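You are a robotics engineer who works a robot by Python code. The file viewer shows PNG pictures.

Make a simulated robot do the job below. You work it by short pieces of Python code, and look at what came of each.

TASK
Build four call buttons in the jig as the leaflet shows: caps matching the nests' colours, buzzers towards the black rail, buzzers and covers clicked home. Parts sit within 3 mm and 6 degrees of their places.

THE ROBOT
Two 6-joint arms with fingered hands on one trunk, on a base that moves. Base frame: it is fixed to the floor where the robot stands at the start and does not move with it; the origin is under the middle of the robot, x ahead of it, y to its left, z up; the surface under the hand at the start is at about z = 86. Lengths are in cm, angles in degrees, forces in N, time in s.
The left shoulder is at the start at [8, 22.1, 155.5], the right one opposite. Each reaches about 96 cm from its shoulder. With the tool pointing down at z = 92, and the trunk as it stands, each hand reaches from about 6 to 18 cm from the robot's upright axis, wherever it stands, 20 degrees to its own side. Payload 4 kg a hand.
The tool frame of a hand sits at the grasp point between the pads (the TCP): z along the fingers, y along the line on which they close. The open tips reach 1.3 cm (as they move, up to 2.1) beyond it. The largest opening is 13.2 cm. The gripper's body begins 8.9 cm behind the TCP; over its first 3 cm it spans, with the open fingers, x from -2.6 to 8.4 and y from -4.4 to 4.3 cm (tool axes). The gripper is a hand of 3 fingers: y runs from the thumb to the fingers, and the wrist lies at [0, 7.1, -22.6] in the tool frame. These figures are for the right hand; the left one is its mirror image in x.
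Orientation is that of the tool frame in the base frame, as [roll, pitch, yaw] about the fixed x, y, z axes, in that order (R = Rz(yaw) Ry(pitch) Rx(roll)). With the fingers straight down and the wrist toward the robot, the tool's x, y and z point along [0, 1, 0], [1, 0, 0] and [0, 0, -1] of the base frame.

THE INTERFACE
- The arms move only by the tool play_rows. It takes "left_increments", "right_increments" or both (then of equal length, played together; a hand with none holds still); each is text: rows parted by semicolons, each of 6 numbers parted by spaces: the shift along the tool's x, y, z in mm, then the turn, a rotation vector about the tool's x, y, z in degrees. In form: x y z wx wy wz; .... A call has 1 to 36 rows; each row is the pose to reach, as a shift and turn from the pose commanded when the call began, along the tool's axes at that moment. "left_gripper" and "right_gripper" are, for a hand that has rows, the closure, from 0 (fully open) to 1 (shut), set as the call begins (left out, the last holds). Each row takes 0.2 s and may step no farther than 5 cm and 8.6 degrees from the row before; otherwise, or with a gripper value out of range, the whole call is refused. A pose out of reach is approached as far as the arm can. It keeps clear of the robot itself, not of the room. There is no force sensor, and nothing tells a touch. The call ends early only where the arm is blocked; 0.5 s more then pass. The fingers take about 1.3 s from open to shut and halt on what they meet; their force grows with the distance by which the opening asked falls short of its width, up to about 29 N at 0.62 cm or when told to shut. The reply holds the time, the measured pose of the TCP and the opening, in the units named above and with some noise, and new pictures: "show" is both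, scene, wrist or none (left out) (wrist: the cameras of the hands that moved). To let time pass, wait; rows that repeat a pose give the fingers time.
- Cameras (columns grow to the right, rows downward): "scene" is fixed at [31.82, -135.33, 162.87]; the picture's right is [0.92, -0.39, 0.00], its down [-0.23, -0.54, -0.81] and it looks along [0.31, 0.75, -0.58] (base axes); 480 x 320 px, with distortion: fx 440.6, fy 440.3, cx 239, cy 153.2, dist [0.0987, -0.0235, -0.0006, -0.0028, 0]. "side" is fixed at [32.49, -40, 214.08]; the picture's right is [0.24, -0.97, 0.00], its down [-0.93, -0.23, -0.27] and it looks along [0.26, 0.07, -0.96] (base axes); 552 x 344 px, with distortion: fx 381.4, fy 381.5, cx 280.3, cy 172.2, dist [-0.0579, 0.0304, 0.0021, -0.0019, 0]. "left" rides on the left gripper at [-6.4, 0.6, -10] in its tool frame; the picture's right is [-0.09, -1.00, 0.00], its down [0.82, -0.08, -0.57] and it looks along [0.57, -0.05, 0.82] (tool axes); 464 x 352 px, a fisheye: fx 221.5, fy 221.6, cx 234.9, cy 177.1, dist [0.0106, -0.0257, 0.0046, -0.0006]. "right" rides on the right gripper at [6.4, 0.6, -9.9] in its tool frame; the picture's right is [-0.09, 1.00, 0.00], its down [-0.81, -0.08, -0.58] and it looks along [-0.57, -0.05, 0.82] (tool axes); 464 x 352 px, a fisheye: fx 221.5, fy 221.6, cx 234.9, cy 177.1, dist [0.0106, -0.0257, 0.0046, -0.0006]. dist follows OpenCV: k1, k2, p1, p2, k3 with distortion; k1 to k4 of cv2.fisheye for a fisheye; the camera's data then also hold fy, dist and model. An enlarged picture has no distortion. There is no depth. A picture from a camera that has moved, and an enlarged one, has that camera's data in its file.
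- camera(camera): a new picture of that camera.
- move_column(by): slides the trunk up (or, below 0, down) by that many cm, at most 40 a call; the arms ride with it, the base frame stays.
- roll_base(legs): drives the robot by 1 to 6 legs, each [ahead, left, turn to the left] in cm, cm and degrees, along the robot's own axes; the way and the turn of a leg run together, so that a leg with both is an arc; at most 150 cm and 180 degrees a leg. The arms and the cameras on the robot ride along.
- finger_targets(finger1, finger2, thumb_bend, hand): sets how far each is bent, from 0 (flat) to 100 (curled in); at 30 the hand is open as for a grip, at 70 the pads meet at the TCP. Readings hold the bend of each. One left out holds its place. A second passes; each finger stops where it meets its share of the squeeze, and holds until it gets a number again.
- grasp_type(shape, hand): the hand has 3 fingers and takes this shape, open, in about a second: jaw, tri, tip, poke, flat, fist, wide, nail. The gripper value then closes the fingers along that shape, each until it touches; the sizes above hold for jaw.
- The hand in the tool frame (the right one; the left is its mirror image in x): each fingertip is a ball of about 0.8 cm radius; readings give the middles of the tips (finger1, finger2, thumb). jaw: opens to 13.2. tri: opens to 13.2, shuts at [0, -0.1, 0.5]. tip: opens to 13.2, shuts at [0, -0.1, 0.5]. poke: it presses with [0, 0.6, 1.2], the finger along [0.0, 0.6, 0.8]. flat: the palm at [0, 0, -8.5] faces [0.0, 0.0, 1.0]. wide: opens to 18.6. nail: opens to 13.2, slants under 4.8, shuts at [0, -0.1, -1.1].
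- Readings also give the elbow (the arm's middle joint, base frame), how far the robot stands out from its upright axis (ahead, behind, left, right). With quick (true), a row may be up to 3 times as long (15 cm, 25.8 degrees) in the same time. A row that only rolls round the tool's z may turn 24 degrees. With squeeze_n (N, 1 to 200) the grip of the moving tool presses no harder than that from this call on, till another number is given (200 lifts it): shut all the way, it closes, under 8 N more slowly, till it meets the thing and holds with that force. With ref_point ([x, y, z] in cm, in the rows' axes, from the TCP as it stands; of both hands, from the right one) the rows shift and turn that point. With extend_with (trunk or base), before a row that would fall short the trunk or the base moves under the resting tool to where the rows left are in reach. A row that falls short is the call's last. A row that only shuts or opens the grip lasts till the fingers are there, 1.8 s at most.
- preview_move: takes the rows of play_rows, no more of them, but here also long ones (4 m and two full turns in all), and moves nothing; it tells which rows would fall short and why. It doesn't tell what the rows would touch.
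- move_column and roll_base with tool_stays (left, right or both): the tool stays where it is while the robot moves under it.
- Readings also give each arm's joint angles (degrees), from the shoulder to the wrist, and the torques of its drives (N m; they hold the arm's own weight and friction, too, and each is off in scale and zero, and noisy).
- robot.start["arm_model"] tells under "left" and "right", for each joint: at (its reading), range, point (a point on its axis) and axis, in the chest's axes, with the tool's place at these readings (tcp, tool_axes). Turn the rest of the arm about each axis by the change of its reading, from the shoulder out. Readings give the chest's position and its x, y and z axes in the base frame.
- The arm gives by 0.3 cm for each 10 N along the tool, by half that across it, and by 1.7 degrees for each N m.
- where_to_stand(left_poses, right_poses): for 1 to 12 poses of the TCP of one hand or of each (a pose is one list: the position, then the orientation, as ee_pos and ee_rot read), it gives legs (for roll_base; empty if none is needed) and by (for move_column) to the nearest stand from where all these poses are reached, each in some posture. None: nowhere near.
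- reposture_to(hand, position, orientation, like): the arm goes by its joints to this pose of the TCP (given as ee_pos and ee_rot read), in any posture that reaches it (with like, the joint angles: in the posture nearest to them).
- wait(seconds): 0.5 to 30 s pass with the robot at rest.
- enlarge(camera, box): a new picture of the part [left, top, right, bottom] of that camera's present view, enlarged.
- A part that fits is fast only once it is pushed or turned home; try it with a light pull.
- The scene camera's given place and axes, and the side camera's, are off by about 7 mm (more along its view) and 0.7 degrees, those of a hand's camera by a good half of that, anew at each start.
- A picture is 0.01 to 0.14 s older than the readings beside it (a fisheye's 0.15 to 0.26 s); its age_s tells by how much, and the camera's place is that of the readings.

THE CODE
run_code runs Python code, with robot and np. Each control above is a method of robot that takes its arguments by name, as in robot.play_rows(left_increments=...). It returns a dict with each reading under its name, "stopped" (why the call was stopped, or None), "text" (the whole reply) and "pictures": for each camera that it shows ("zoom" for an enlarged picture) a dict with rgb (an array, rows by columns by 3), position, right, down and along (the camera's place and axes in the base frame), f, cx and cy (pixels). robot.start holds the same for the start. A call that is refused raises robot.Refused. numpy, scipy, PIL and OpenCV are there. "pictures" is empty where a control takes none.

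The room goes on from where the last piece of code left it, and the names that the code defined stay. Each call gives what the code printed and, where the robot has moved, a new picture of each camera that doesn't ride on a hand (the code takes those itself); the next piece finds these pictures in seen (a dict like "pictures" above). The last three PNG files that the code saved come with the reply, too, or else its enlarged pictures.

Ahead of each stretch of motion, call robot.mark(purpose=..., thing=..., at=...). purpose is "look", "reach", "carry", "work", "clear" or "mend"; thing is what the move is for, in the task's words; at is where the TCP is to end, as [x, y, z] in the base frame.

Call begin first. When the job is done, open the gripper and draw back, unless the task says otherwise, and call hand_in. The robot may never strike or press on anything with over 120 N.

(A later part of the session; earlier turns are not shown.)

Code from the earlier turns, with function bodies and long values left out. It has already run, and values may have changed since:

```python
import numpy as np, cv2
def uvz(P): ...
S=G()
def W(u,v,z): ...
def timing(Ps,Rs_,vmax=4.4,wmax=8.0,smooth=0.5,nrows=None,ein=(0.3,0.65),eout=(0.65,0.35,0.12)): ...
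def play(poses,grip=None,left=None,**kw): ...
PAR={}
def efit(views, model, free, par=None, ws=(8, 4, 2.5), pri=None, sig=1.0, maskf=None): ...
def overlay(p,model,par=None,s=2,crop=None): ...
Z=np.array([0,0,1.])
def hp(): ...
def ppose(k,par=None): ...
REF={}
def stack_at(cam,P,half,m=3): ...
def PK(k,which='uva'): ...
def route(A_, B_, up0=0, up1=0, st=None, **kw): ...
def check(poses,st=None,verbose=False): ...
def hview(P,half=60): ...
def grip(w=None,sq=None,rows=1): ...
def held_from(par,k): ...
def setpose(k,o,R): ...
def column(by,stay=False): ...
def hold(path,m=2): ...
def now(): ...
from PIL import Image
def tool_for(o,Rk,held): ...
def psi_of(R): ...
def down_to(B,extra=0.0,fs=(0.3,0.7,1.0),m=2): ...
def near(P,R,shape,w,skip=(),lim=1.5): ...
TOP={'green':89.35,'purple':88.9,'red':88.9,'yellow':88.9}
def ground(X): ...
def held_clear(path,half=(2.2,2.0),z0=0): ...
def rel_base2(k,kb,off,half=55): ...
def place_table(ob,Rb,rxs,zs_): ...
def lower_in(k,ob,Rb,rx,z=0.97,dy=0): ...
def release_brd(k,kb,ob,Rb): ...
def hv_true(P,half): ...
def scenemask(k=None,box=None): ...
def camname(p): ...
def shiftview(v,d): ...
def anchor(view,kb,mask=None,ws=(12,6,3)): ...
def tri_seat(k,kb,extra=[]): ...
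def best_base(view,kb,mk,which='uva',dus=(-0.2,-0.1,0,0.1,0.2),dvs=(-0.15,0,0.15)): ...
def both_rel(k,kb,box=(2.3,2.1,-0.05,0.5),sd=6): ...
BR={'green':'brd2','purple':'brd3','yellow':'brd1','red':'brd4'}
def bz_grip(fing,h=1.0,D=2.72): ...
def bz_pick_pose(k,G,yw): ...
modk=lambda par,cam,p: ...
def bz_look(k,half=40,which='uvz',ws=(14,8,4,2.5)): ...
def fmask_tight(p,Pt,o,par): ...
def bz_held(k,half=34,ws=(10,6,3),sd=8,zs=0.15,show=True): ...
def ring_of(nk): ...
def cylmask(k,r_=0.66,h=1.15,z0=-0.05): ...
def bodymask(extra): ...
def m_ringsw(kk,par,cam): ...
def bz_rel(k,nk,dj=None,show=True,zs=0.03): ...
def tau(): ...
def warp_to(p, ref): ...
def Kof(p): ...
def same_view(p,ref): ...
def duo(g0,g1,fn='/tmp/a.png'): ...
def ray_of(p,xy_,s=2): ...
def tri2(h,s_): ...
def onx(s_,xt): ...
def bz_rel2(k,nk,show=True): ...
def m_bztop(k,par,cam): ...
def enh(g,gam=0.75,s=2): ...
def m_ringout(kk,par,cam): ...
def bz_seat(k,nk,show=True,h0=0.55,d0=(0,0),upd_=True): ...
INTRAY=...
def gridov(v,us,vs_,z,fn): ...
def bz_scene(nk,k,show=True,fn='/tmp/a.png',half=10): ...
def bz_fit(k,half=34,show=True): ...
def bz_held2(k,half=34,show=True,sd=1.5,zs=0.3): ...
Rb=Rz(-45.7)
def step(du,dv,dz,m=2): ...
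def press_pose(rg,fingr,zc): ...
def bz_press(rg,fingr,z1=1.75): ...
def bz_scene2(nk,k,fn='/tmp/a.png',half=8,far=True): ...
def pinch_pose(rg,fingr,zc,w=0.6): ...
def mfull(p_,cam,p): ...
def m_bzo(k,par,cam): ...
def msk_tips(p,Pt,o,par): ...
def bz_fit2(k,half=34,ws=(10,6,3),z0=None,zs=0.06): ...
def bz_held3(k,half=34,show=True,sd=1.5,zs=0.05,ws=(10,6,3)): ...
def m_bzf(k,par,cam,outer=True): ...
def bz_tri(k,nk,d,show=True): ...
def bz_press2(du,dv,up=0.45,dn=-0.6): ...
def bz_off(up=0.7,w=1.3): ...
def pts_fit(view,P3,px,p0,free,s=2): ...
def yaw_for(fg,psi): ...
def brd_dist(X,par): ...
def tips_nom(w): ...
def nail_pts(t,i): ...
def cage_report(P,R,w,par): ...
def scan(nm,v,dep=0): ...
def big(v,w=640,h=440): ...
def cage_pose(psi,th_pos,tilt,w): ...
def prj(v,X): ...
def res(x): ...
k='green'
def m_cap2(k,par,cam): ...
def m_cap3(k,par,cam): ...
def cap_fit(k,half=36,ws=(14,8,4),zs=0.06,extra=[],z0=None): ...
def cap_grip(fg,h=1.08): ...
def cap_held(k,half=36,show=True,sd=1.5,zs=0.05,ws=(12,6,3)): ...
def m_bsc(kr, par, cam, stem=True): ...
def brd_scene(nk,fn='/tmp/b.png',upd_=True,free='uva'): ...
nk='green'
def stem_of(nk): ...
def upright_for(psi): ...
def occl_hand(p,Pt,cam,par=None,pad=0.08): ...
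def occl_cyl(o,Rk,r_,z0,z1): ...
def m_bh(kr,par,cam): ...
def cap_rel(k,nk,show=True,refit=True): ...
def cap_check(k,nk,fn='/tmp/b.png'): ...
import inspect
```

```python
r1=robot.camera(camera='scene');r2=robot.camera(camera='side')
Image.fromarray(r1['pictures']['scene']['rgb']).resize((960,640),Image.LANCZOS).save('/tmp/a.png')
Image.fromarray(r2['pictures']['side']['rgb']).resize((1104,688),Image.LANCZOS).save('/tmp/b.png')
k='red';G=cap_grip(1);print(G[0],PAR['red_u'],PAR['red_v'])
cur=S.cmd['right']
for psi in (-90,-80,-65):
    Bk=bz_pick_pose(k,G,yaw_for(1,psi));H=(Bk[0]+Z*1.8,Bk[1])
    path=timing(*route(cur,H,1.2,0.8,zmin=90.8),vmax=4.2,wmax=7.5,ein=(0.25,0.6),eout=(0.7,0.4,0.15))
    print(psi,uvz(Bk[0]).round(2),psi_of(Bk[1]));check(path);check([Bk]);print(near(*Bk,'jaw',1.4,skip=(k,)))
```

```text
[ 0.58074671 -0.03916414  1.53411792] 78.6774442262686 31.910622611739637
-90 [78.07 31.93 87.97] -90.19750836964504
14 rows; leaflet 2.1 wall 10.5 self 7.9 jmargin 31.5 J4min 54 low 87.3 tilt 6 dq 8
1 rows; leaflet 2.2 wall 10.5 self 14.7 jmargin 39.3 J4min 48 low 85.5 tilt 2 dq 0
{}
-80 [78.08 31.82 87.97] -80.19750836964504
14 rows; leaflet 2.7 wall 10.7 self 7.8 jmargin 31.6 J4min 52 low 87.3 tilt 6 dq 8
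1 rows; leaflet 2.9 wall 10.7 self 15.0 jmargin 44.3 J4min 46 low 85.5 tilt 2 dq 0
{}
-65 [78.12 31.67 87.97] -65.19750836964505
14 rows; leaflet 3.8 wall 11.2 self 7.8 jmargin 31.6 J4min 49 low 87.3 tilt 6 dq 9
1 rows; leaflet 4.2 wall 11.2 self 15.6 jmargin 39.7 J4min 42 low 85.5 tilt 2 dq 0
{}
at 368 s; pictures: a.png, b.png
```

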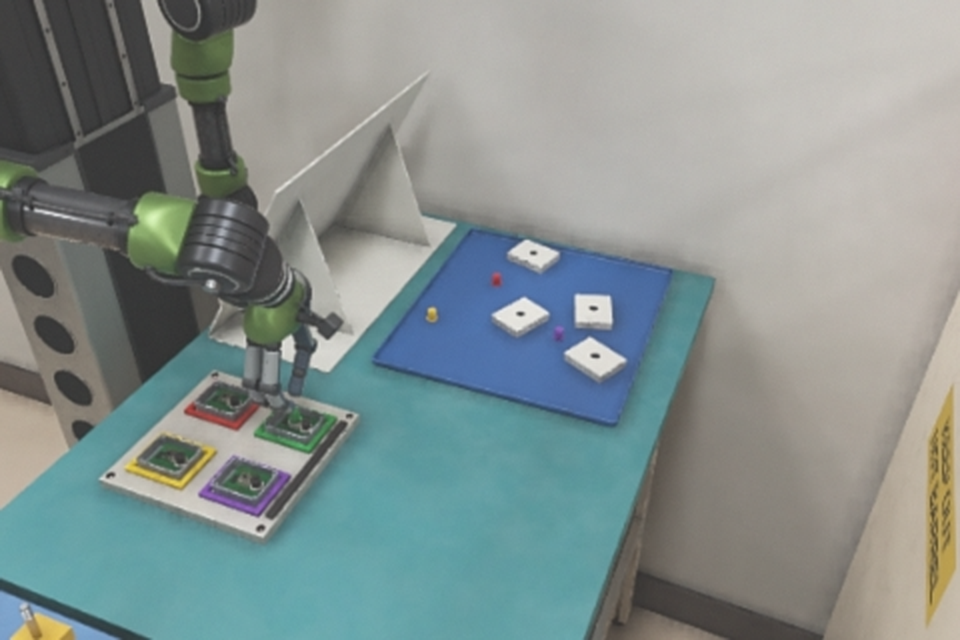

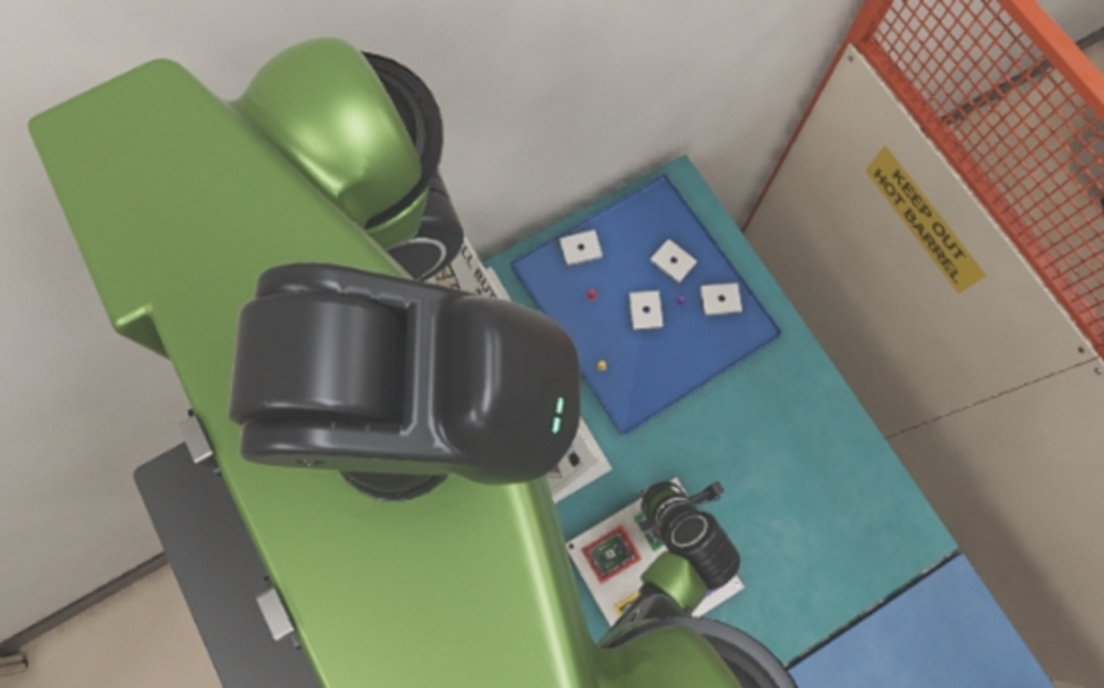

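```python
k='red';nk='red';psi=-65
PAR[k+'_a']=0;PAR[k+'_u']-=0.12;PAR[k+'_v']-=0.12
Bk=bz_pick_pose(k,G,yaw_for(1,psi));H=(Bk[0]+Z*1.8,Bk[1])
path=timing(*route(S.cmd['right'],H,1.2,0.8,zmin=90.8),vmax=4.2,wmax=7.5,ein=(0.25,0.6),eout=(0.7,0.4,0.15))
check(path,verbose=True)
robot.mark(purpose='reach',thing='red cap',at=[float(x) for x in Bk[0]])
play(hold(path,3))
cap_fit(k);
```

```text
0 [68.2 -7.3 93.2] [-16. -33. 115.  35. -73.  97.] c8.5 w49.6 s7.8 low90.7 tilt6
1 [69.3 -5.3 93.6] [-20. -30. 114.  36. -74. 100.] c7.9 w47.6 s8.2 low91.2 tilt4
2 [71.  -1.7 93.5] [-25. -25. 111.  37. -75. 102.] c7.3 w44.1 s8.9 low91.1 tilt2
3 [72.6  2.  93.4] [-30. -20. 107.  38. -74. 105.] c7.2 w40.5 s9.5 low91.0 tilt0
4 [74.1  5.7 93.3] [-34. -15. 103.  38. -74. 106.] c7.8 w36.9 s10.2 low90.9 tilt0
5 [75.6  9.4 93.2] [-37.  -9.  98.  38. -74. 107.] c7.5 w33.3 s11.0 low90.8 tilt0
6 [77.1 13.1 93.3] [-40.  -3.  92.  39. -75. 108.] c6.6 w29.7 s12.3 low90.9 tilt1
7 [78.6 16.7 93.5] [-42.   3.  85.  39. -75. 108.] c5.4 w26.0 s13.7 low91.0 tilt2
8 [79.8 20.5 93.7] [-44.  10.  77.  40. -75. 108.] c4.5 w22.3 s14.5 low91.2 tilt3
9 [80.5 24.4 93.7] [-47.  16.  68.  40. -73. 108.] c4.4 w18.4 s15.2 low91.2 tilt4
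10 [80.  28.2 92.8] [-51.  21.  60.  39. -68. 107.] c4.1 w14.6 s15.5 low90.3 tilt2
11 [78.9 30.3 91.4] [-54.  23.  54.  38. -62. 106.] c3.8 w12.5 s15.3 low88.9 tilt1
12 [78.2 31.3 90.2] [-56.  24.  51.  38. -59. 105.] c3.6 w11.6 s15.2 low87.8 tilt2
13 [78.  31.6 89.8] [-57.  25.  49.  38. -57. 105.] c3.6 w11.3 s15.2 low87.3 tilt2
14 rows; leaflet 3.6 wall 11.3 self 7.8 jmargin 31.6 J4min 49 low 87.3 tilt 6 dq 9
t 372.6 stop None uvz [78.26 31.93 89.71] err [ 0.45  0.08 -0.06] [-0.2  0.2 -0. ] w 1.43 chest 158.22 q [-56.5, 26.0, 0.0, 47.0, 38.0, -56.6, 104.6]
[78.412 31.549 86.446] z0 86.44 [(25, 0.51)] tips [[1.31, -0.93, 2.91], [-0.9, -1.91, 2.83], [-1.04, 1.52, 2.81]] in tool [0.33 0.04 3.34]
at 373 s; pictures: scene, side, a.png
```

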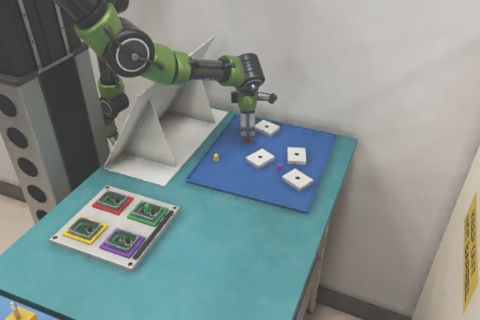

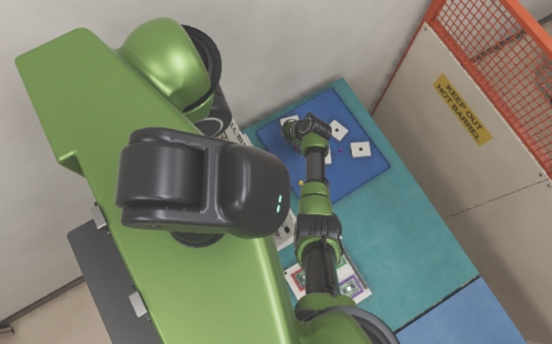

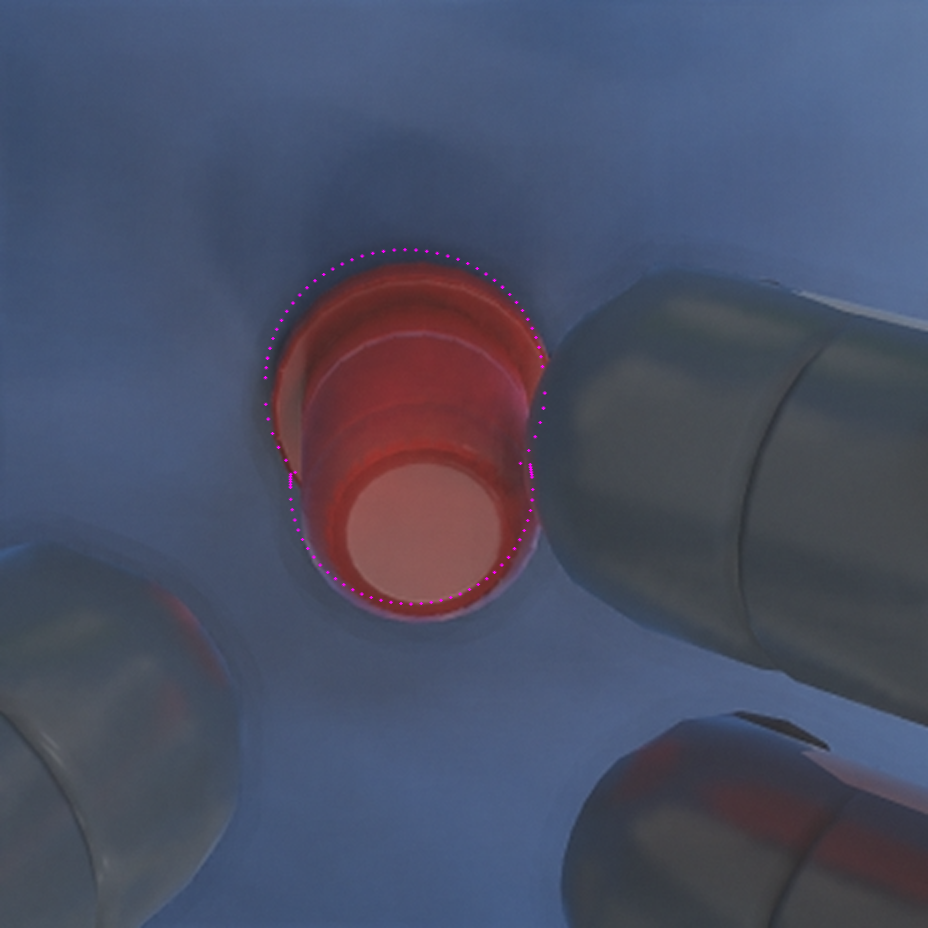

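```python
a=cap_fit(k,ws=(20,12,8,4));
```

```text
[78.355 31.479 86.437] z0 86.44 [(54, 0.22)] tips [[1.37, -0.86, 2.91], [-0.84, -1.84, 2.84], [-0.98, 1.59, 2.82]] in tool [0.25 0.08 3.35]
at 373 s; pictures: a.png
```

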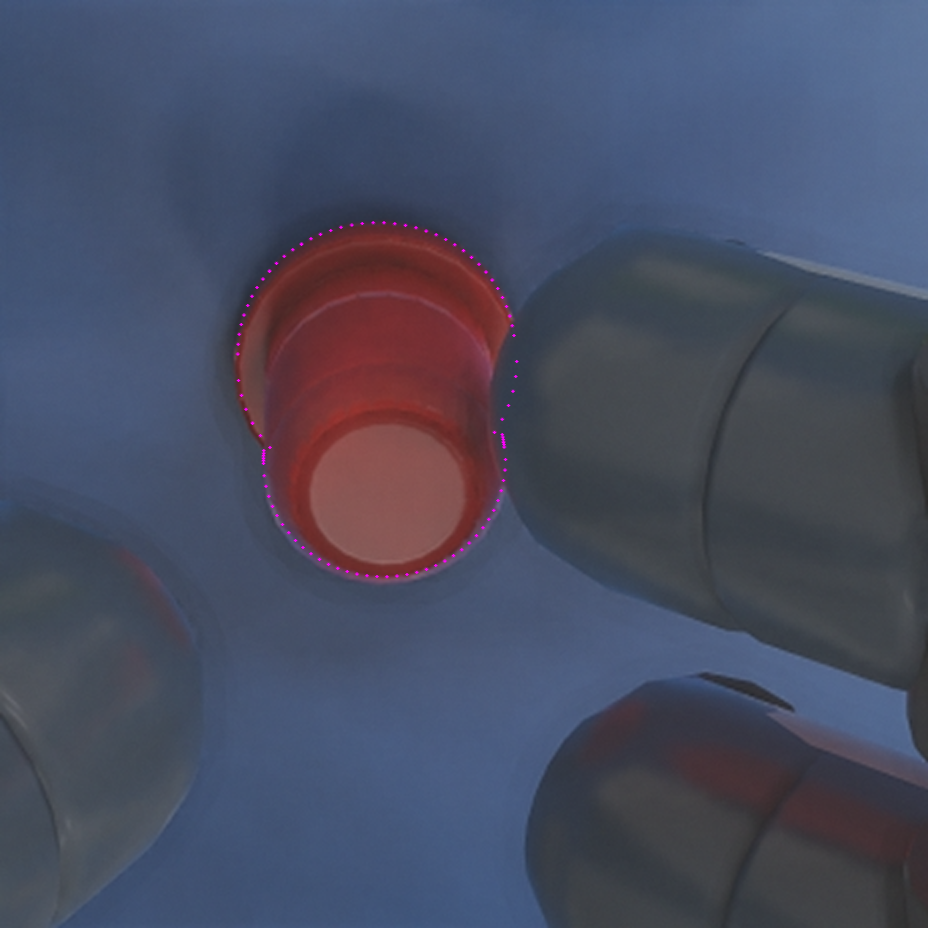

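```python
Bk=bz_pick_pose(k,G,yaw_for(1,psi));print(uvz(Bk[0]),uvz(hp()[0]))
down_to(Bk,extra=0.0,fs=(0.2,0.45,0.8,1.0),m=3)
a=cap_fit(k,ws=(20,12,8,4));print(tau())
```

```text
[77.79615246 31.23809885 87.96056529] [78.18391964 31.82999641 89.80168019]
t 374.0 stop None uvz [77.88 31.4  87.98] err [0.18 0.05 0.02] [ 0.   0.2 -0.2] w 1.43 chest 158.22 q [-56.6, 26.4, 0.0, 43.1, 39.8, -53.6, 101.6]
[78.544 31.568 86.451] z0 86.42 [(66, 0.22)] tips [[0.98, -1.26, 1.08], [-1.23, -2.24, 1.0], [-1.37, 1.19, 1.0]] in tool [ 0.79 -0.04  1.52]
[ 0.1 16.2 -0.5  6.2  0.3  0.1 -0. ]
at 374 s; pictures: scene, side, a.png
```

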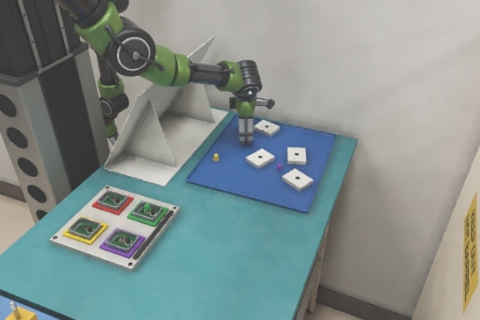

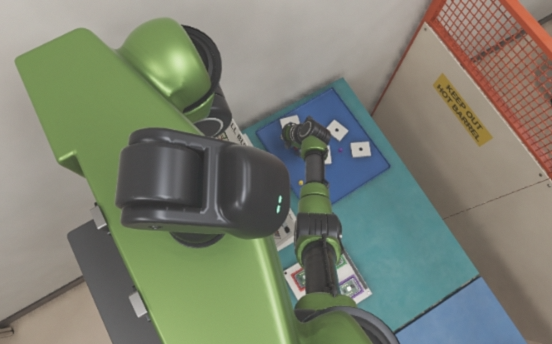

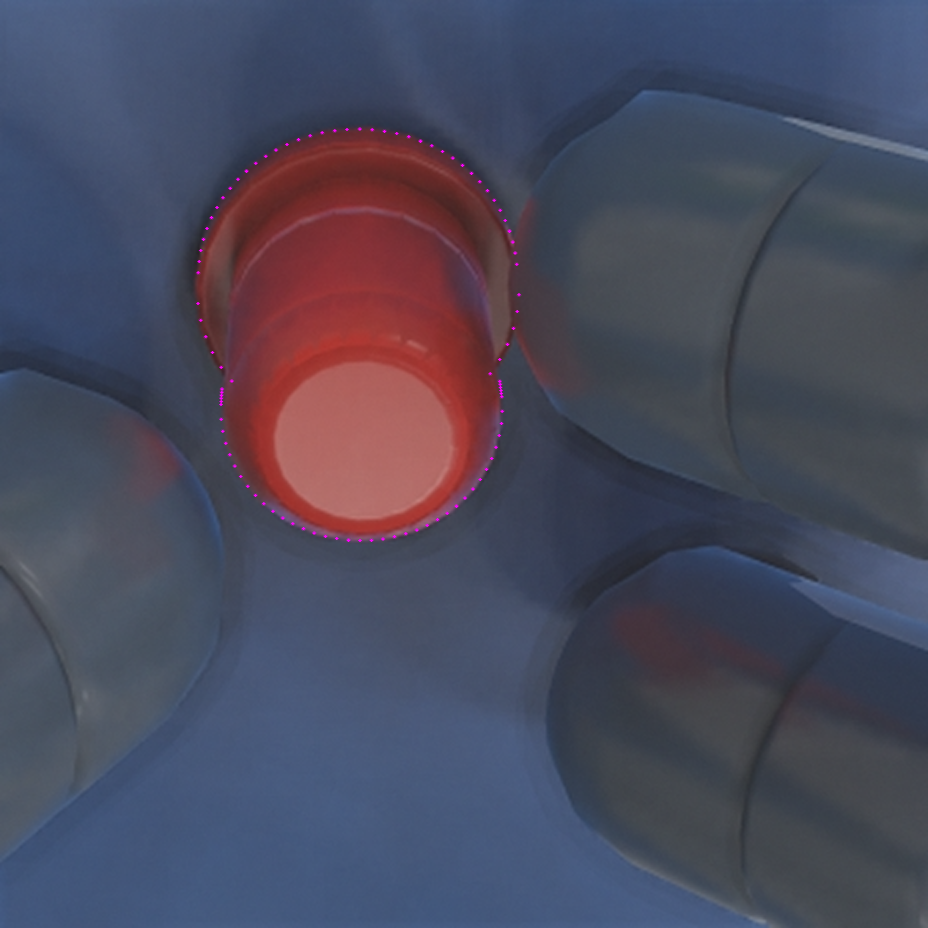

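```python
step(0.19,0.09,0.0,m=3)
a=cap_fit(k,ws=(20,12,8,4));print(tau())
```

```text
t 374.9 stop None uvz [78.19 31.63 88.04] err [0.36 0.06 0.08] [ 0.   0.2 -0.2] w 1.43 chest 158.22 q [-56.4, 26.9, 0.0, 42.5, 39.9, -53.5, 101.3]
[78.539 31.576 86.264] z0 86.22 [(60, 0.25)] tips [[1.17, -1.18, 1.27], [-1.04, -2.16, 1.19], [-1.18, 1.27, 1.19]] in tool [ 0.57 -0.05  1.71]
[ 0.5 16.4 -0.5  6.2  0.4  0.2 -0. ]
at 375 s; pictures: scene, side, a.png
```

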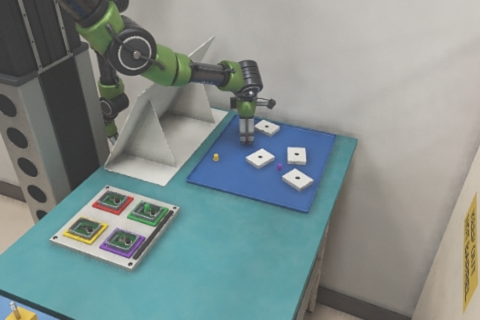

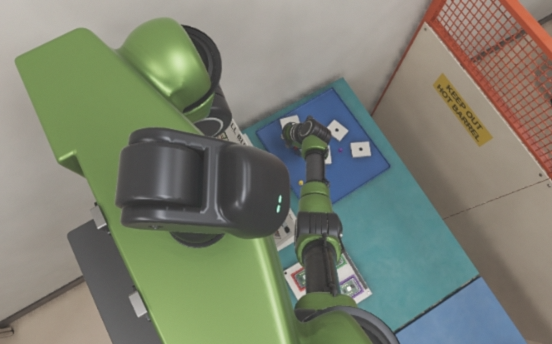

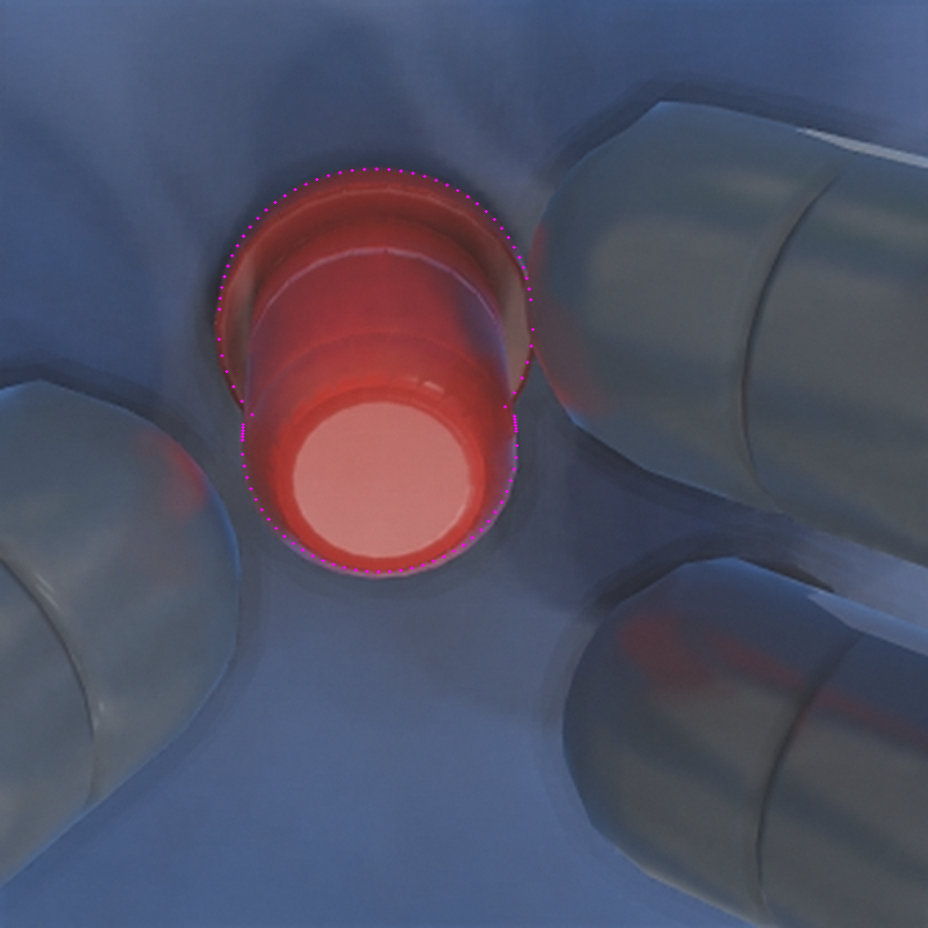

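```python
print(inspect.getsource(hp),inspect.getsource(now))
column(-0.13)
a=cap_fit(k,ws=(20,12,8,4));print(tau())
S.held=held_from(PAR,k)
if abs(S.held[0][0]-0.58)<0.1 and abs(S.held[0][1]+0.04)<0.12:
    grip(w=0.45,sq=3);cap_held(k)
```

```text
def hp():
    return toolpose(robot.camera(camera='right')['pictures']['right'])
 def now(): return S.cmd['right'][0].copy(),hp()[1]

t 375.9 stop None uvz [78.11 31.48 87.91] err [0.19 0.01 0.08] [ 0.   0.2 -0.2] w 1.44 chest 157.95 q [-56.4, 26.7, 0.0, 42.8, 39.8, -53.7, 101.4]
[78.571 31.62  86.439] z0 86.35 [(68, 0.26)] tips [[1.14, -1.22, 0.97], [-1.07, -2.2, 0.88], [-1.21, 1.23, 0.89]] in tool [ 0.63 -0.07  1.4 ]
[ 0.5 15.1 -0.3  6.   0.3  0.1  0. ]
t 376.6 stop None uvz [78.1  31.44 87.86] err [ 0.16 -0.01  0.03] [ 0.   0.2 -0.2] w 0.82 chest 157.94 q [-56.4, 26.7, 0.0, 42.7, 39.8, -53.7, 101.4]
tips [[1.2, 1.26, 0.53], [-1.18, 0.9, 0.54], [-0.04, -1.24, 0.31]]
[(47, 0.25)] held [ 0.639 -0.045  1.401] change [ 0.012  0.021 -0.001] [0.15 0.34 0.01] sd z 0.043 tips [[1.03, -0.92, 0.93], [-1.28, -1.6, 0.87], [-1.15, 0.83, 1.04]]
at 377 s; pictures: scene, side, a.png
```

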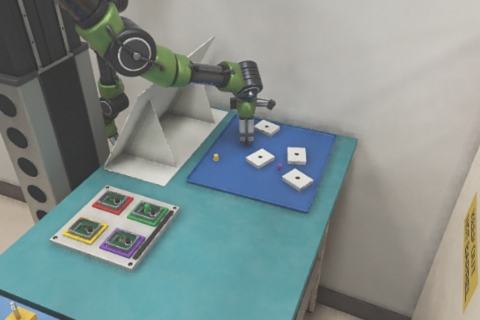

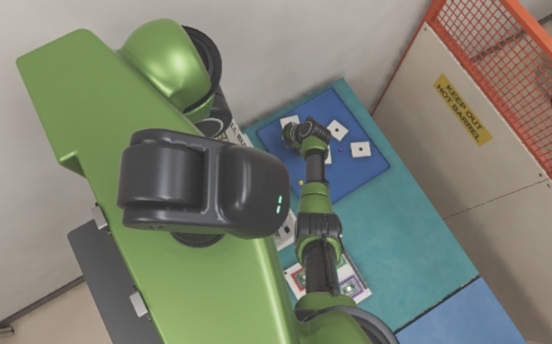

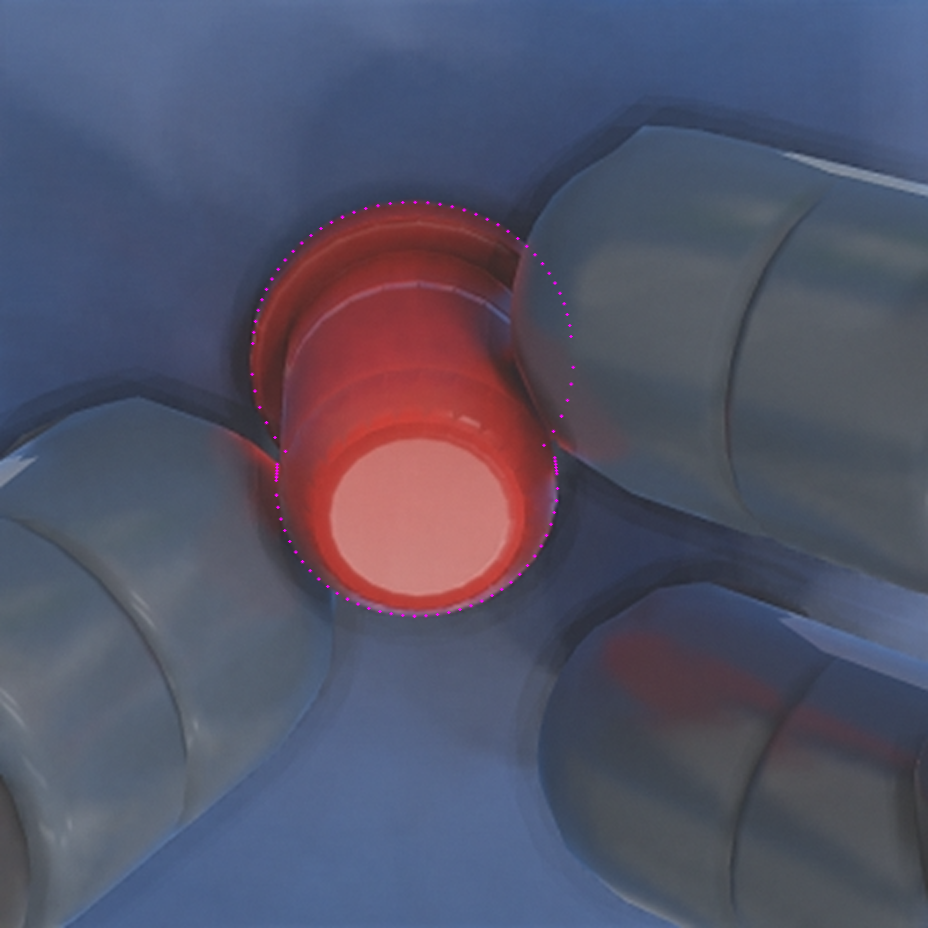

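```python
B=tool_for(stem_of(nk)+Z*2.3+W(-0.2,-0.1,0),upright_for(-90),S.held)
path=timing(*route(S.cmd['right'],B,1.8,1.0,zmin=90.6,wtilt=0.6),vmax=3.6,wmax=7.5,ein=(0.15,0.35,0.7),eout=(0.7,0.45,0.25,0.1))
Q=check(path,verbose=True);print(held_clear(path,(0.8,0.8)))
```

```text
0 [78.1 31.2 88.3] [-56.  25.  46.  39. -55. 102.] c3.6 w11.7 s15.4 low85.9 tilt2
1 [78.5 30.8 89.4] [-55.  24.  50.  39. -58. 104.] c3.5 w12.1 s15.3 low87.0 tilt2
2 [79.6 29.3 91. ] [-53.  22.  55.  39. -63. 105.] c3.7 w13.6 s15.4 low88.6 tilt0
3 [80.9 26.4 92.5] [-49.  19.  63.  40. -69. 105.] c4.2 w16.5 s15.4 low90.1 tilt1
4 [81.  23.  93.3] [-46.  14.  71.  40. -73. 105.] c4.4 w19.9 s15.0 low90.9 tilt2
5 [80.  19.7 93.5] [-44.   8.  79.  40. -75. 106.] c4.6 w23.2 s14.3 low91.0 tilt2
6 [78.5 16.4 93.3] [-42.   2.  85.  39. -75. 107.] c5.5 w26.4 s13.6 low90.8 tilt1
7 [76.9 13.3 93.1] [-40.  -3.  91.  39. -74. 107.] c6.4 w29.5 s12.3 low90.7 tilt1
8 [75.3 10.2 93. ] [-38.  -9.  97.  39. -74. 107.] c7.1 w32.5 s11.1 low90.6 tilt0
9 [73.6  7.1 93.1] [-36. -14. 102.  39. -73. 107.] c7.0 w35.6 s10.4 low90.7 tilt0
10 [71.7  4.1 93.2] [-33. -20. 107.  39. -72. 106.] c6.0 w38.5 s10.1 low90.8 tilt0
11 [69.6  1.3 93.5] [-31. -25. 111.  39. -71. 105.] c5.0 w41.3 s10.2 low91.1 tilt0
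12 [67.1 -1.3 93.7] [-28. -31. 114.  39. -70. 103.] c4.6 w43.8 s10.3 low91.3 tilt0
13 [64.4 -3.5 93.7] [-26. -36. 117.  40. -67. 102.] c4.4 w46.0 s9.9 low91.3 tilt0
14 [61.5 -5.5 93.3] [-26. -42. 118.  40. -64. 100.] c4.9 w47.9 s9.9 low90.9 tilt0
15 [59.4 -6.7 92.7] [-26. -45. 118.  40. -61.  99.] c5.6 w49.1 s10.1 low90.3 tilt1
16 [58.3 -7.4 91.9] [-27. -46. 117.  40. -58.  99.] c6.1 w49.8 s10.3 low89.5 tilt2
17 [57.7 -7.8 91.3] [-28. -47. 116.  40. -57.  98.] c6.4 w50.2 s10.4 low88.9 tilt2
18 [57.5 -7.9 91.1] [-28. -47. 116.  41. -56.  98.] c6.5 w50.3 s10.5 low88.7 tilt2
19 rows; leaflet 3.5 wall 11.7 self 9.9 jmargin 18.9 J4min 46 low 85.9 tilt 2 dq 8
[-1.1 -0.   1.5  3.   3.8  3.9  3.8  3.6  3.5  3.6  3.8  5.5  3.9  3.9
  3.   1.9  1.2  0.6  0.3]
at 377 s; pictures: none, as the robot has not moved
```

```python
robot.mark(purpose='carry',thing='red cap',at=[float(x) for x in B[0]-Z*0.9])
play(hold(path,3));INTRAY.remove(k)
d=cap_rel(k,nk)
```

```text
t 381.8 stop None uvz [57.74 -7.77 91.15] err [ 0.26 -0.06  0.07] [0.2 0.2 0.2] w 0.76 chest 158.11 q [-29.7, -46.5, 0.0, 116.1, 40.0, -55.6, 100.3]
[(39, 0.31)] held [ 0.618 -0.043  1.404] change [-0.021  0.003  0.003] [ 2.12 -2.26 -0.06] sd z 0.029 tips [[1.0, -0.9, 1.0], [-1.3, -1.57, 0.84], [-1.18, 0.86, 0.97]]
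jig shift {'ju': -0.038, 'jv': -0.066, 'jz': -0.148} [(100, 0.17)]
board (hand) [np.float64(-0.02), np.float64(0.011)] [(58, 0.47)]
hand only [-0.169 -0.049  2.462] tilt [ 2.5 -2. ]
board (scene) [np.float64(0.003), np.float64(0.032)] [(57, 0.17)]
depth 0.048 lat -0.081 [(37, 0.33)] OFFSET [-0.155 -0.033  2.403] tau [ 0.  -5.1 -0.6  6.2  0.2  0.   0. ]
at 382 s; pictures: scene, side, a.png, b.png
```

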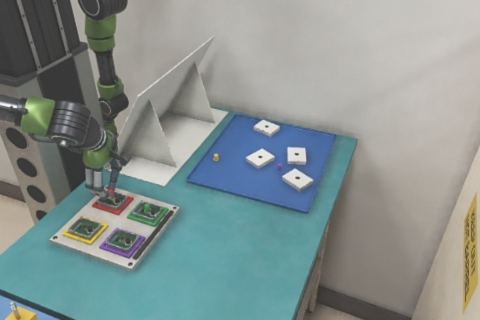

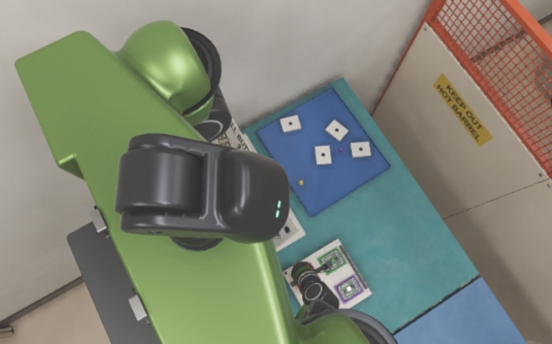

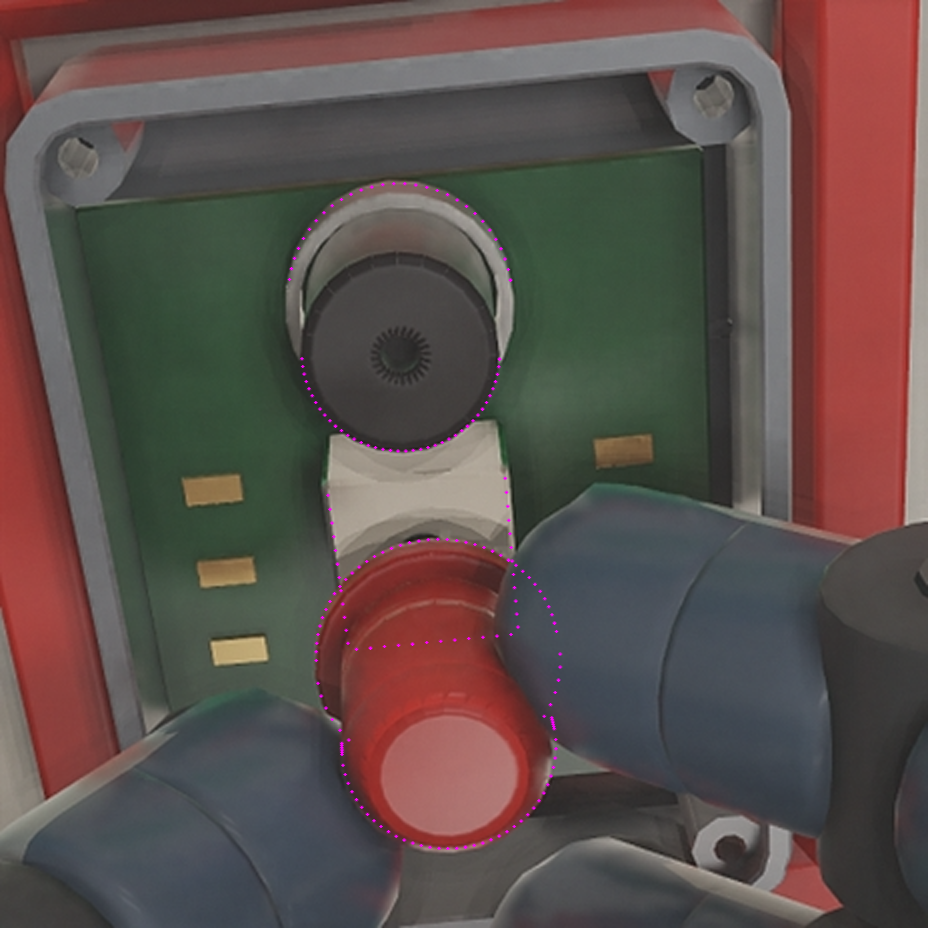

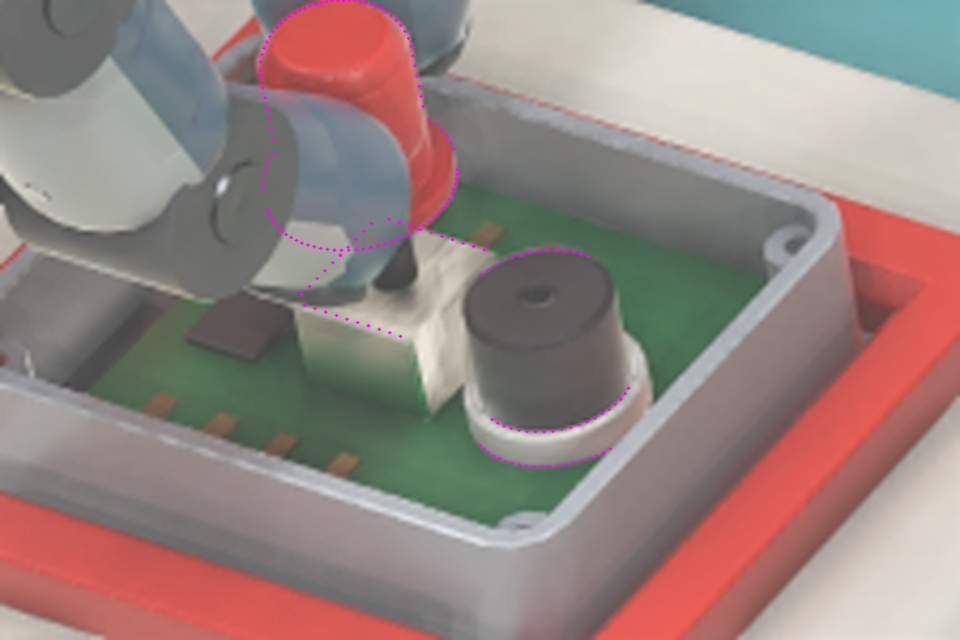

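```python
step(0.14,0.03,-0.2,m=3)
d=cap_rel(k,nk)
```

```text
t 382.6 stop None uvz [57.88 -7.76 91.01] err [ 0.24 -0.08  0.13] [0.2 0.2 0.2] w 0.76 chest 158.11 q [-29.8, -46.1, 0.0, 115.6, 40.0, -55.5, 100.2]
[(49, 0.27)] held [ 0.616 -0.041  1.401] change [-0.003  0.002 -0.003] [-0.63  1.5   0.04] sd z 0.029 tips [[1.03, -0.89, 0.96], [-1.28, -1.57, 0.87], [-1.15, 0.86, 1.0]]
jig shift {'ju': -0.092, 'jv': -0.159, 'jz': -0.105} [(105, 0.14)]
board (hand) [np.float64(-0.03), np.float64(0.01)] [(49, 0.31)]
hand only [0.032 0.075 2.222] tilt [ 1.  -1.4]
board (scene) [np.float64(0.005), np.float64(0.033)] [(51, 0.12)]
depth 0.113 lat -0.008 [(39, 0.45)] OFFSET [-0.014  0.079  2.119] tau [ 0.5 -5.  -0.3  6.4  0.3  0.1  0. ]
at 383 s; pictures: scene, side, a.png, b.png
```

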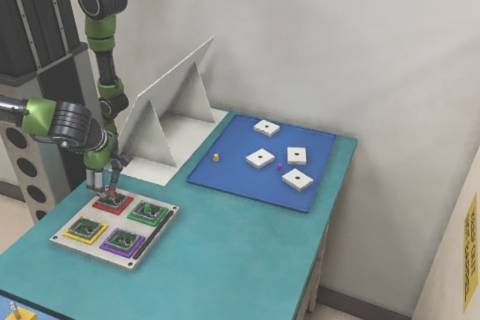

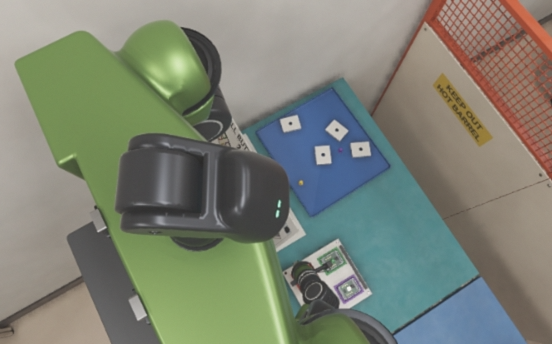

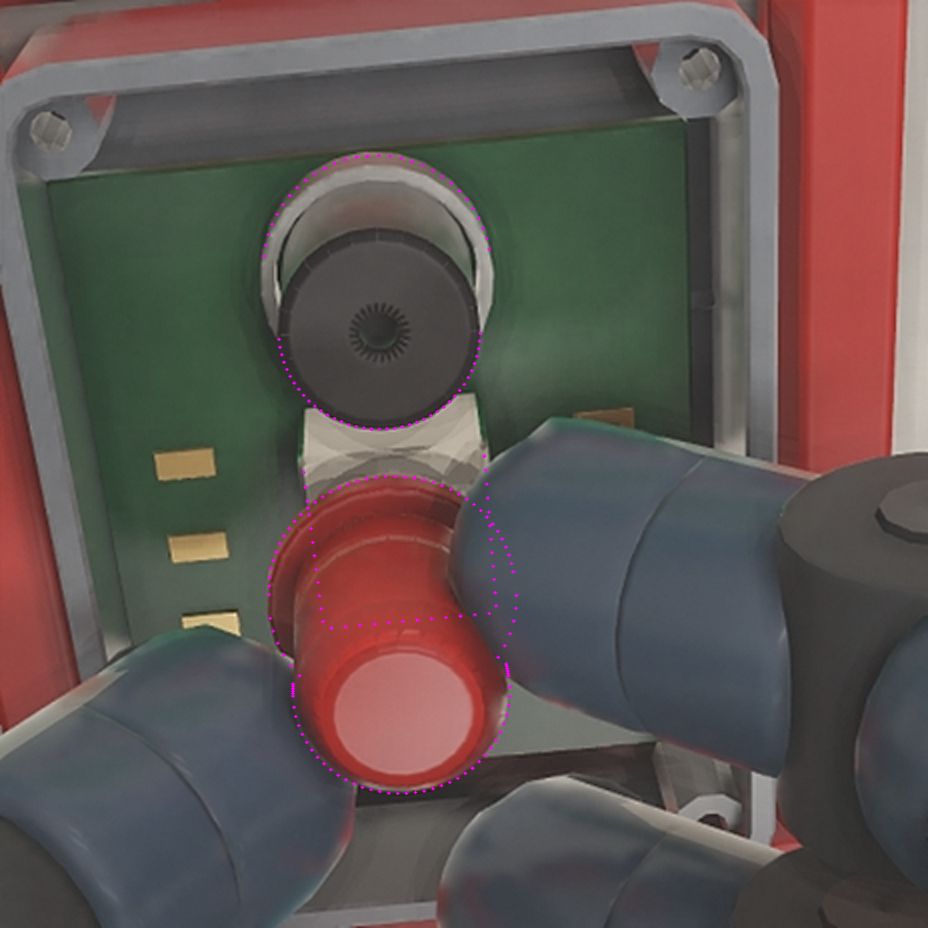

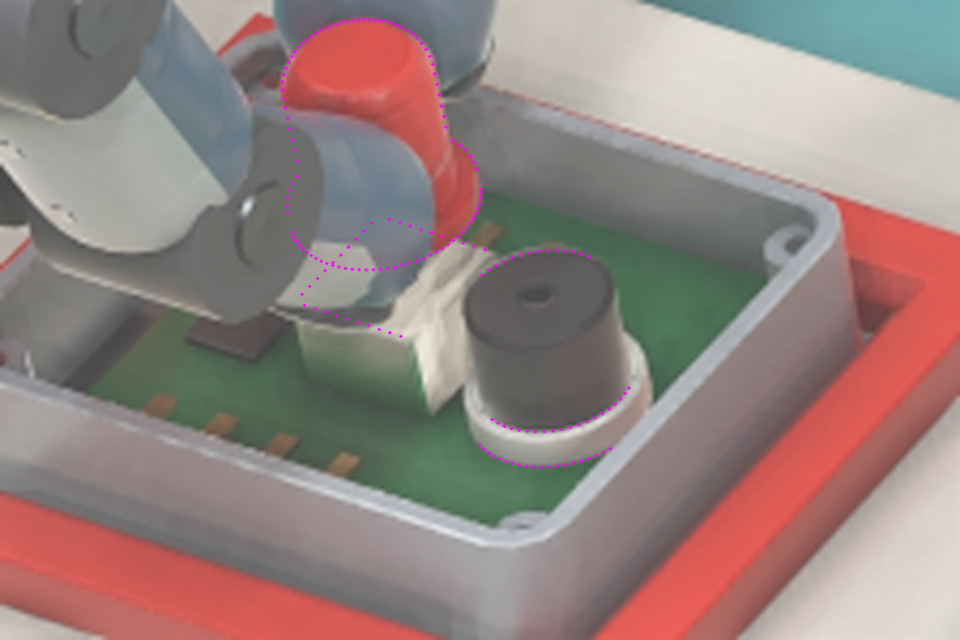

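```python
step(0.0,-0.07,0.0,m=3)
d=cap_rel(k,nk)
```

```text
t 383.5 stop None uvz [57.71 -7.73 91.03] err [0.19 0.11 0.15] [0.2 0.2 0.2] w 0.76 chest 158.11 q [-29.1, -46.1, 0.0, 115.6, 40.1, -55.9, 99.6]
[(48, 0.35)] held [ 0.62  -0.041  1.4  ] change [ 0.005  0.    -0.001] [-0.15 -0.11 -0.02] sd z 0.029 tips [[1.03, -0.9, 0.96], [-1.28, -1.57, 0.86], [-1.16, 0.86, 1.0]]
jig shift {'ju': -0.135, 'jv': -0.177, 'jz': -0.103} [(100, 0.12)]
board (hand) [np.float64(-0.036), np.float64(0.005)] [(48, 0.32)]
hand only [0.084 0.028 2.22 ] tilt [ 1.2 -1.3]
board (scene) [np.float64(0.006), np.float64(0.032)] [(52, 0.14)]
depth 0.138 lat 0.005 [(36, 0.43)] OFFSET [0.023 0.031 2.097] tau [ 0.1 -5.2 -0.4  6.4  0.3  0.1  0. ]
at 384 s; pictures: scene, side, a.png, b.png
```

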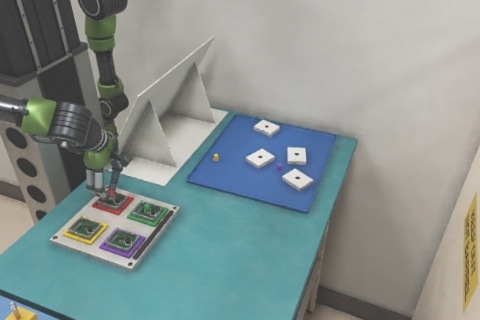

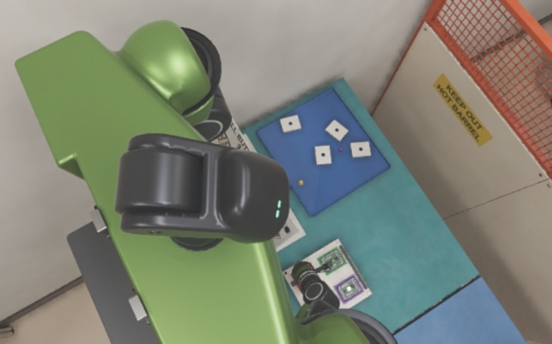

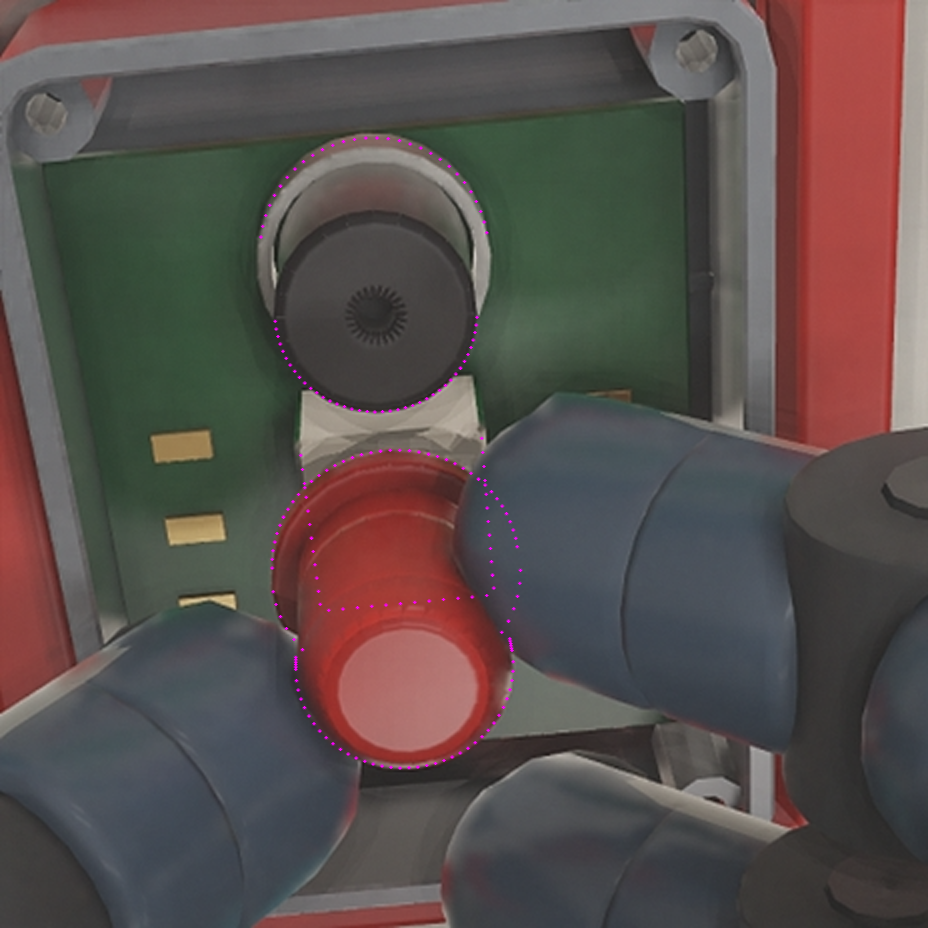

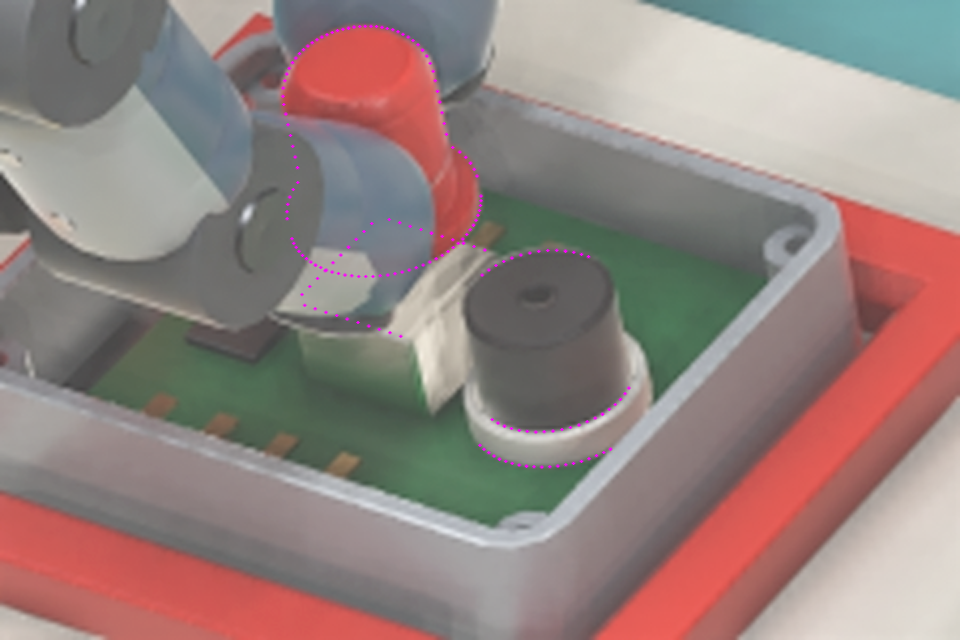

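```python
column(-0.72)
d=cap_rel(k,nk)
```

```text
t 384.3 stop None uvz [57.76 -7.8  90.23] err [0.18 0.02 0.07] [0.2 0.2 0.2] w 0.77 chest 157.4 q [-29.3, -46.1, 0.0, 115.6, 40.1, -55.8, 99.8]
[(34, 0.26)] held [ 0.596 -0.04   1.406] change [-0.024  0.001  0.006] [ 0.76 -2.37 -0.11] sd z 0.029 tips [[0.98, -0.76, 1.01], [-1.3, -1.57, 0.81], [-1.18, 0.86, 0.96]]
jig shift {'ju': -0.163, 'jv': -0.215, 'jz': -0.255} [(88, 0.15)]
board (hand) [np.float64(-0.013), np.float64(0.009)] [(38, 0.38)]
hand only [0.067 0.059 1.648] tilt [ 3.5 -2. ]
board (scene) [np.float64(0.055), np.float64(0.022)] [(44, 0.14)]
depth 0.202 lat -0.009 [(28, 0.3)] OFFSET [-0.016  0.066  1.463] tau [ 0.8 -5.5 -0.2  5.9  0.3  0.1 -0. ]
at 384 s; pictures: scene, side, a.png, b.png
```

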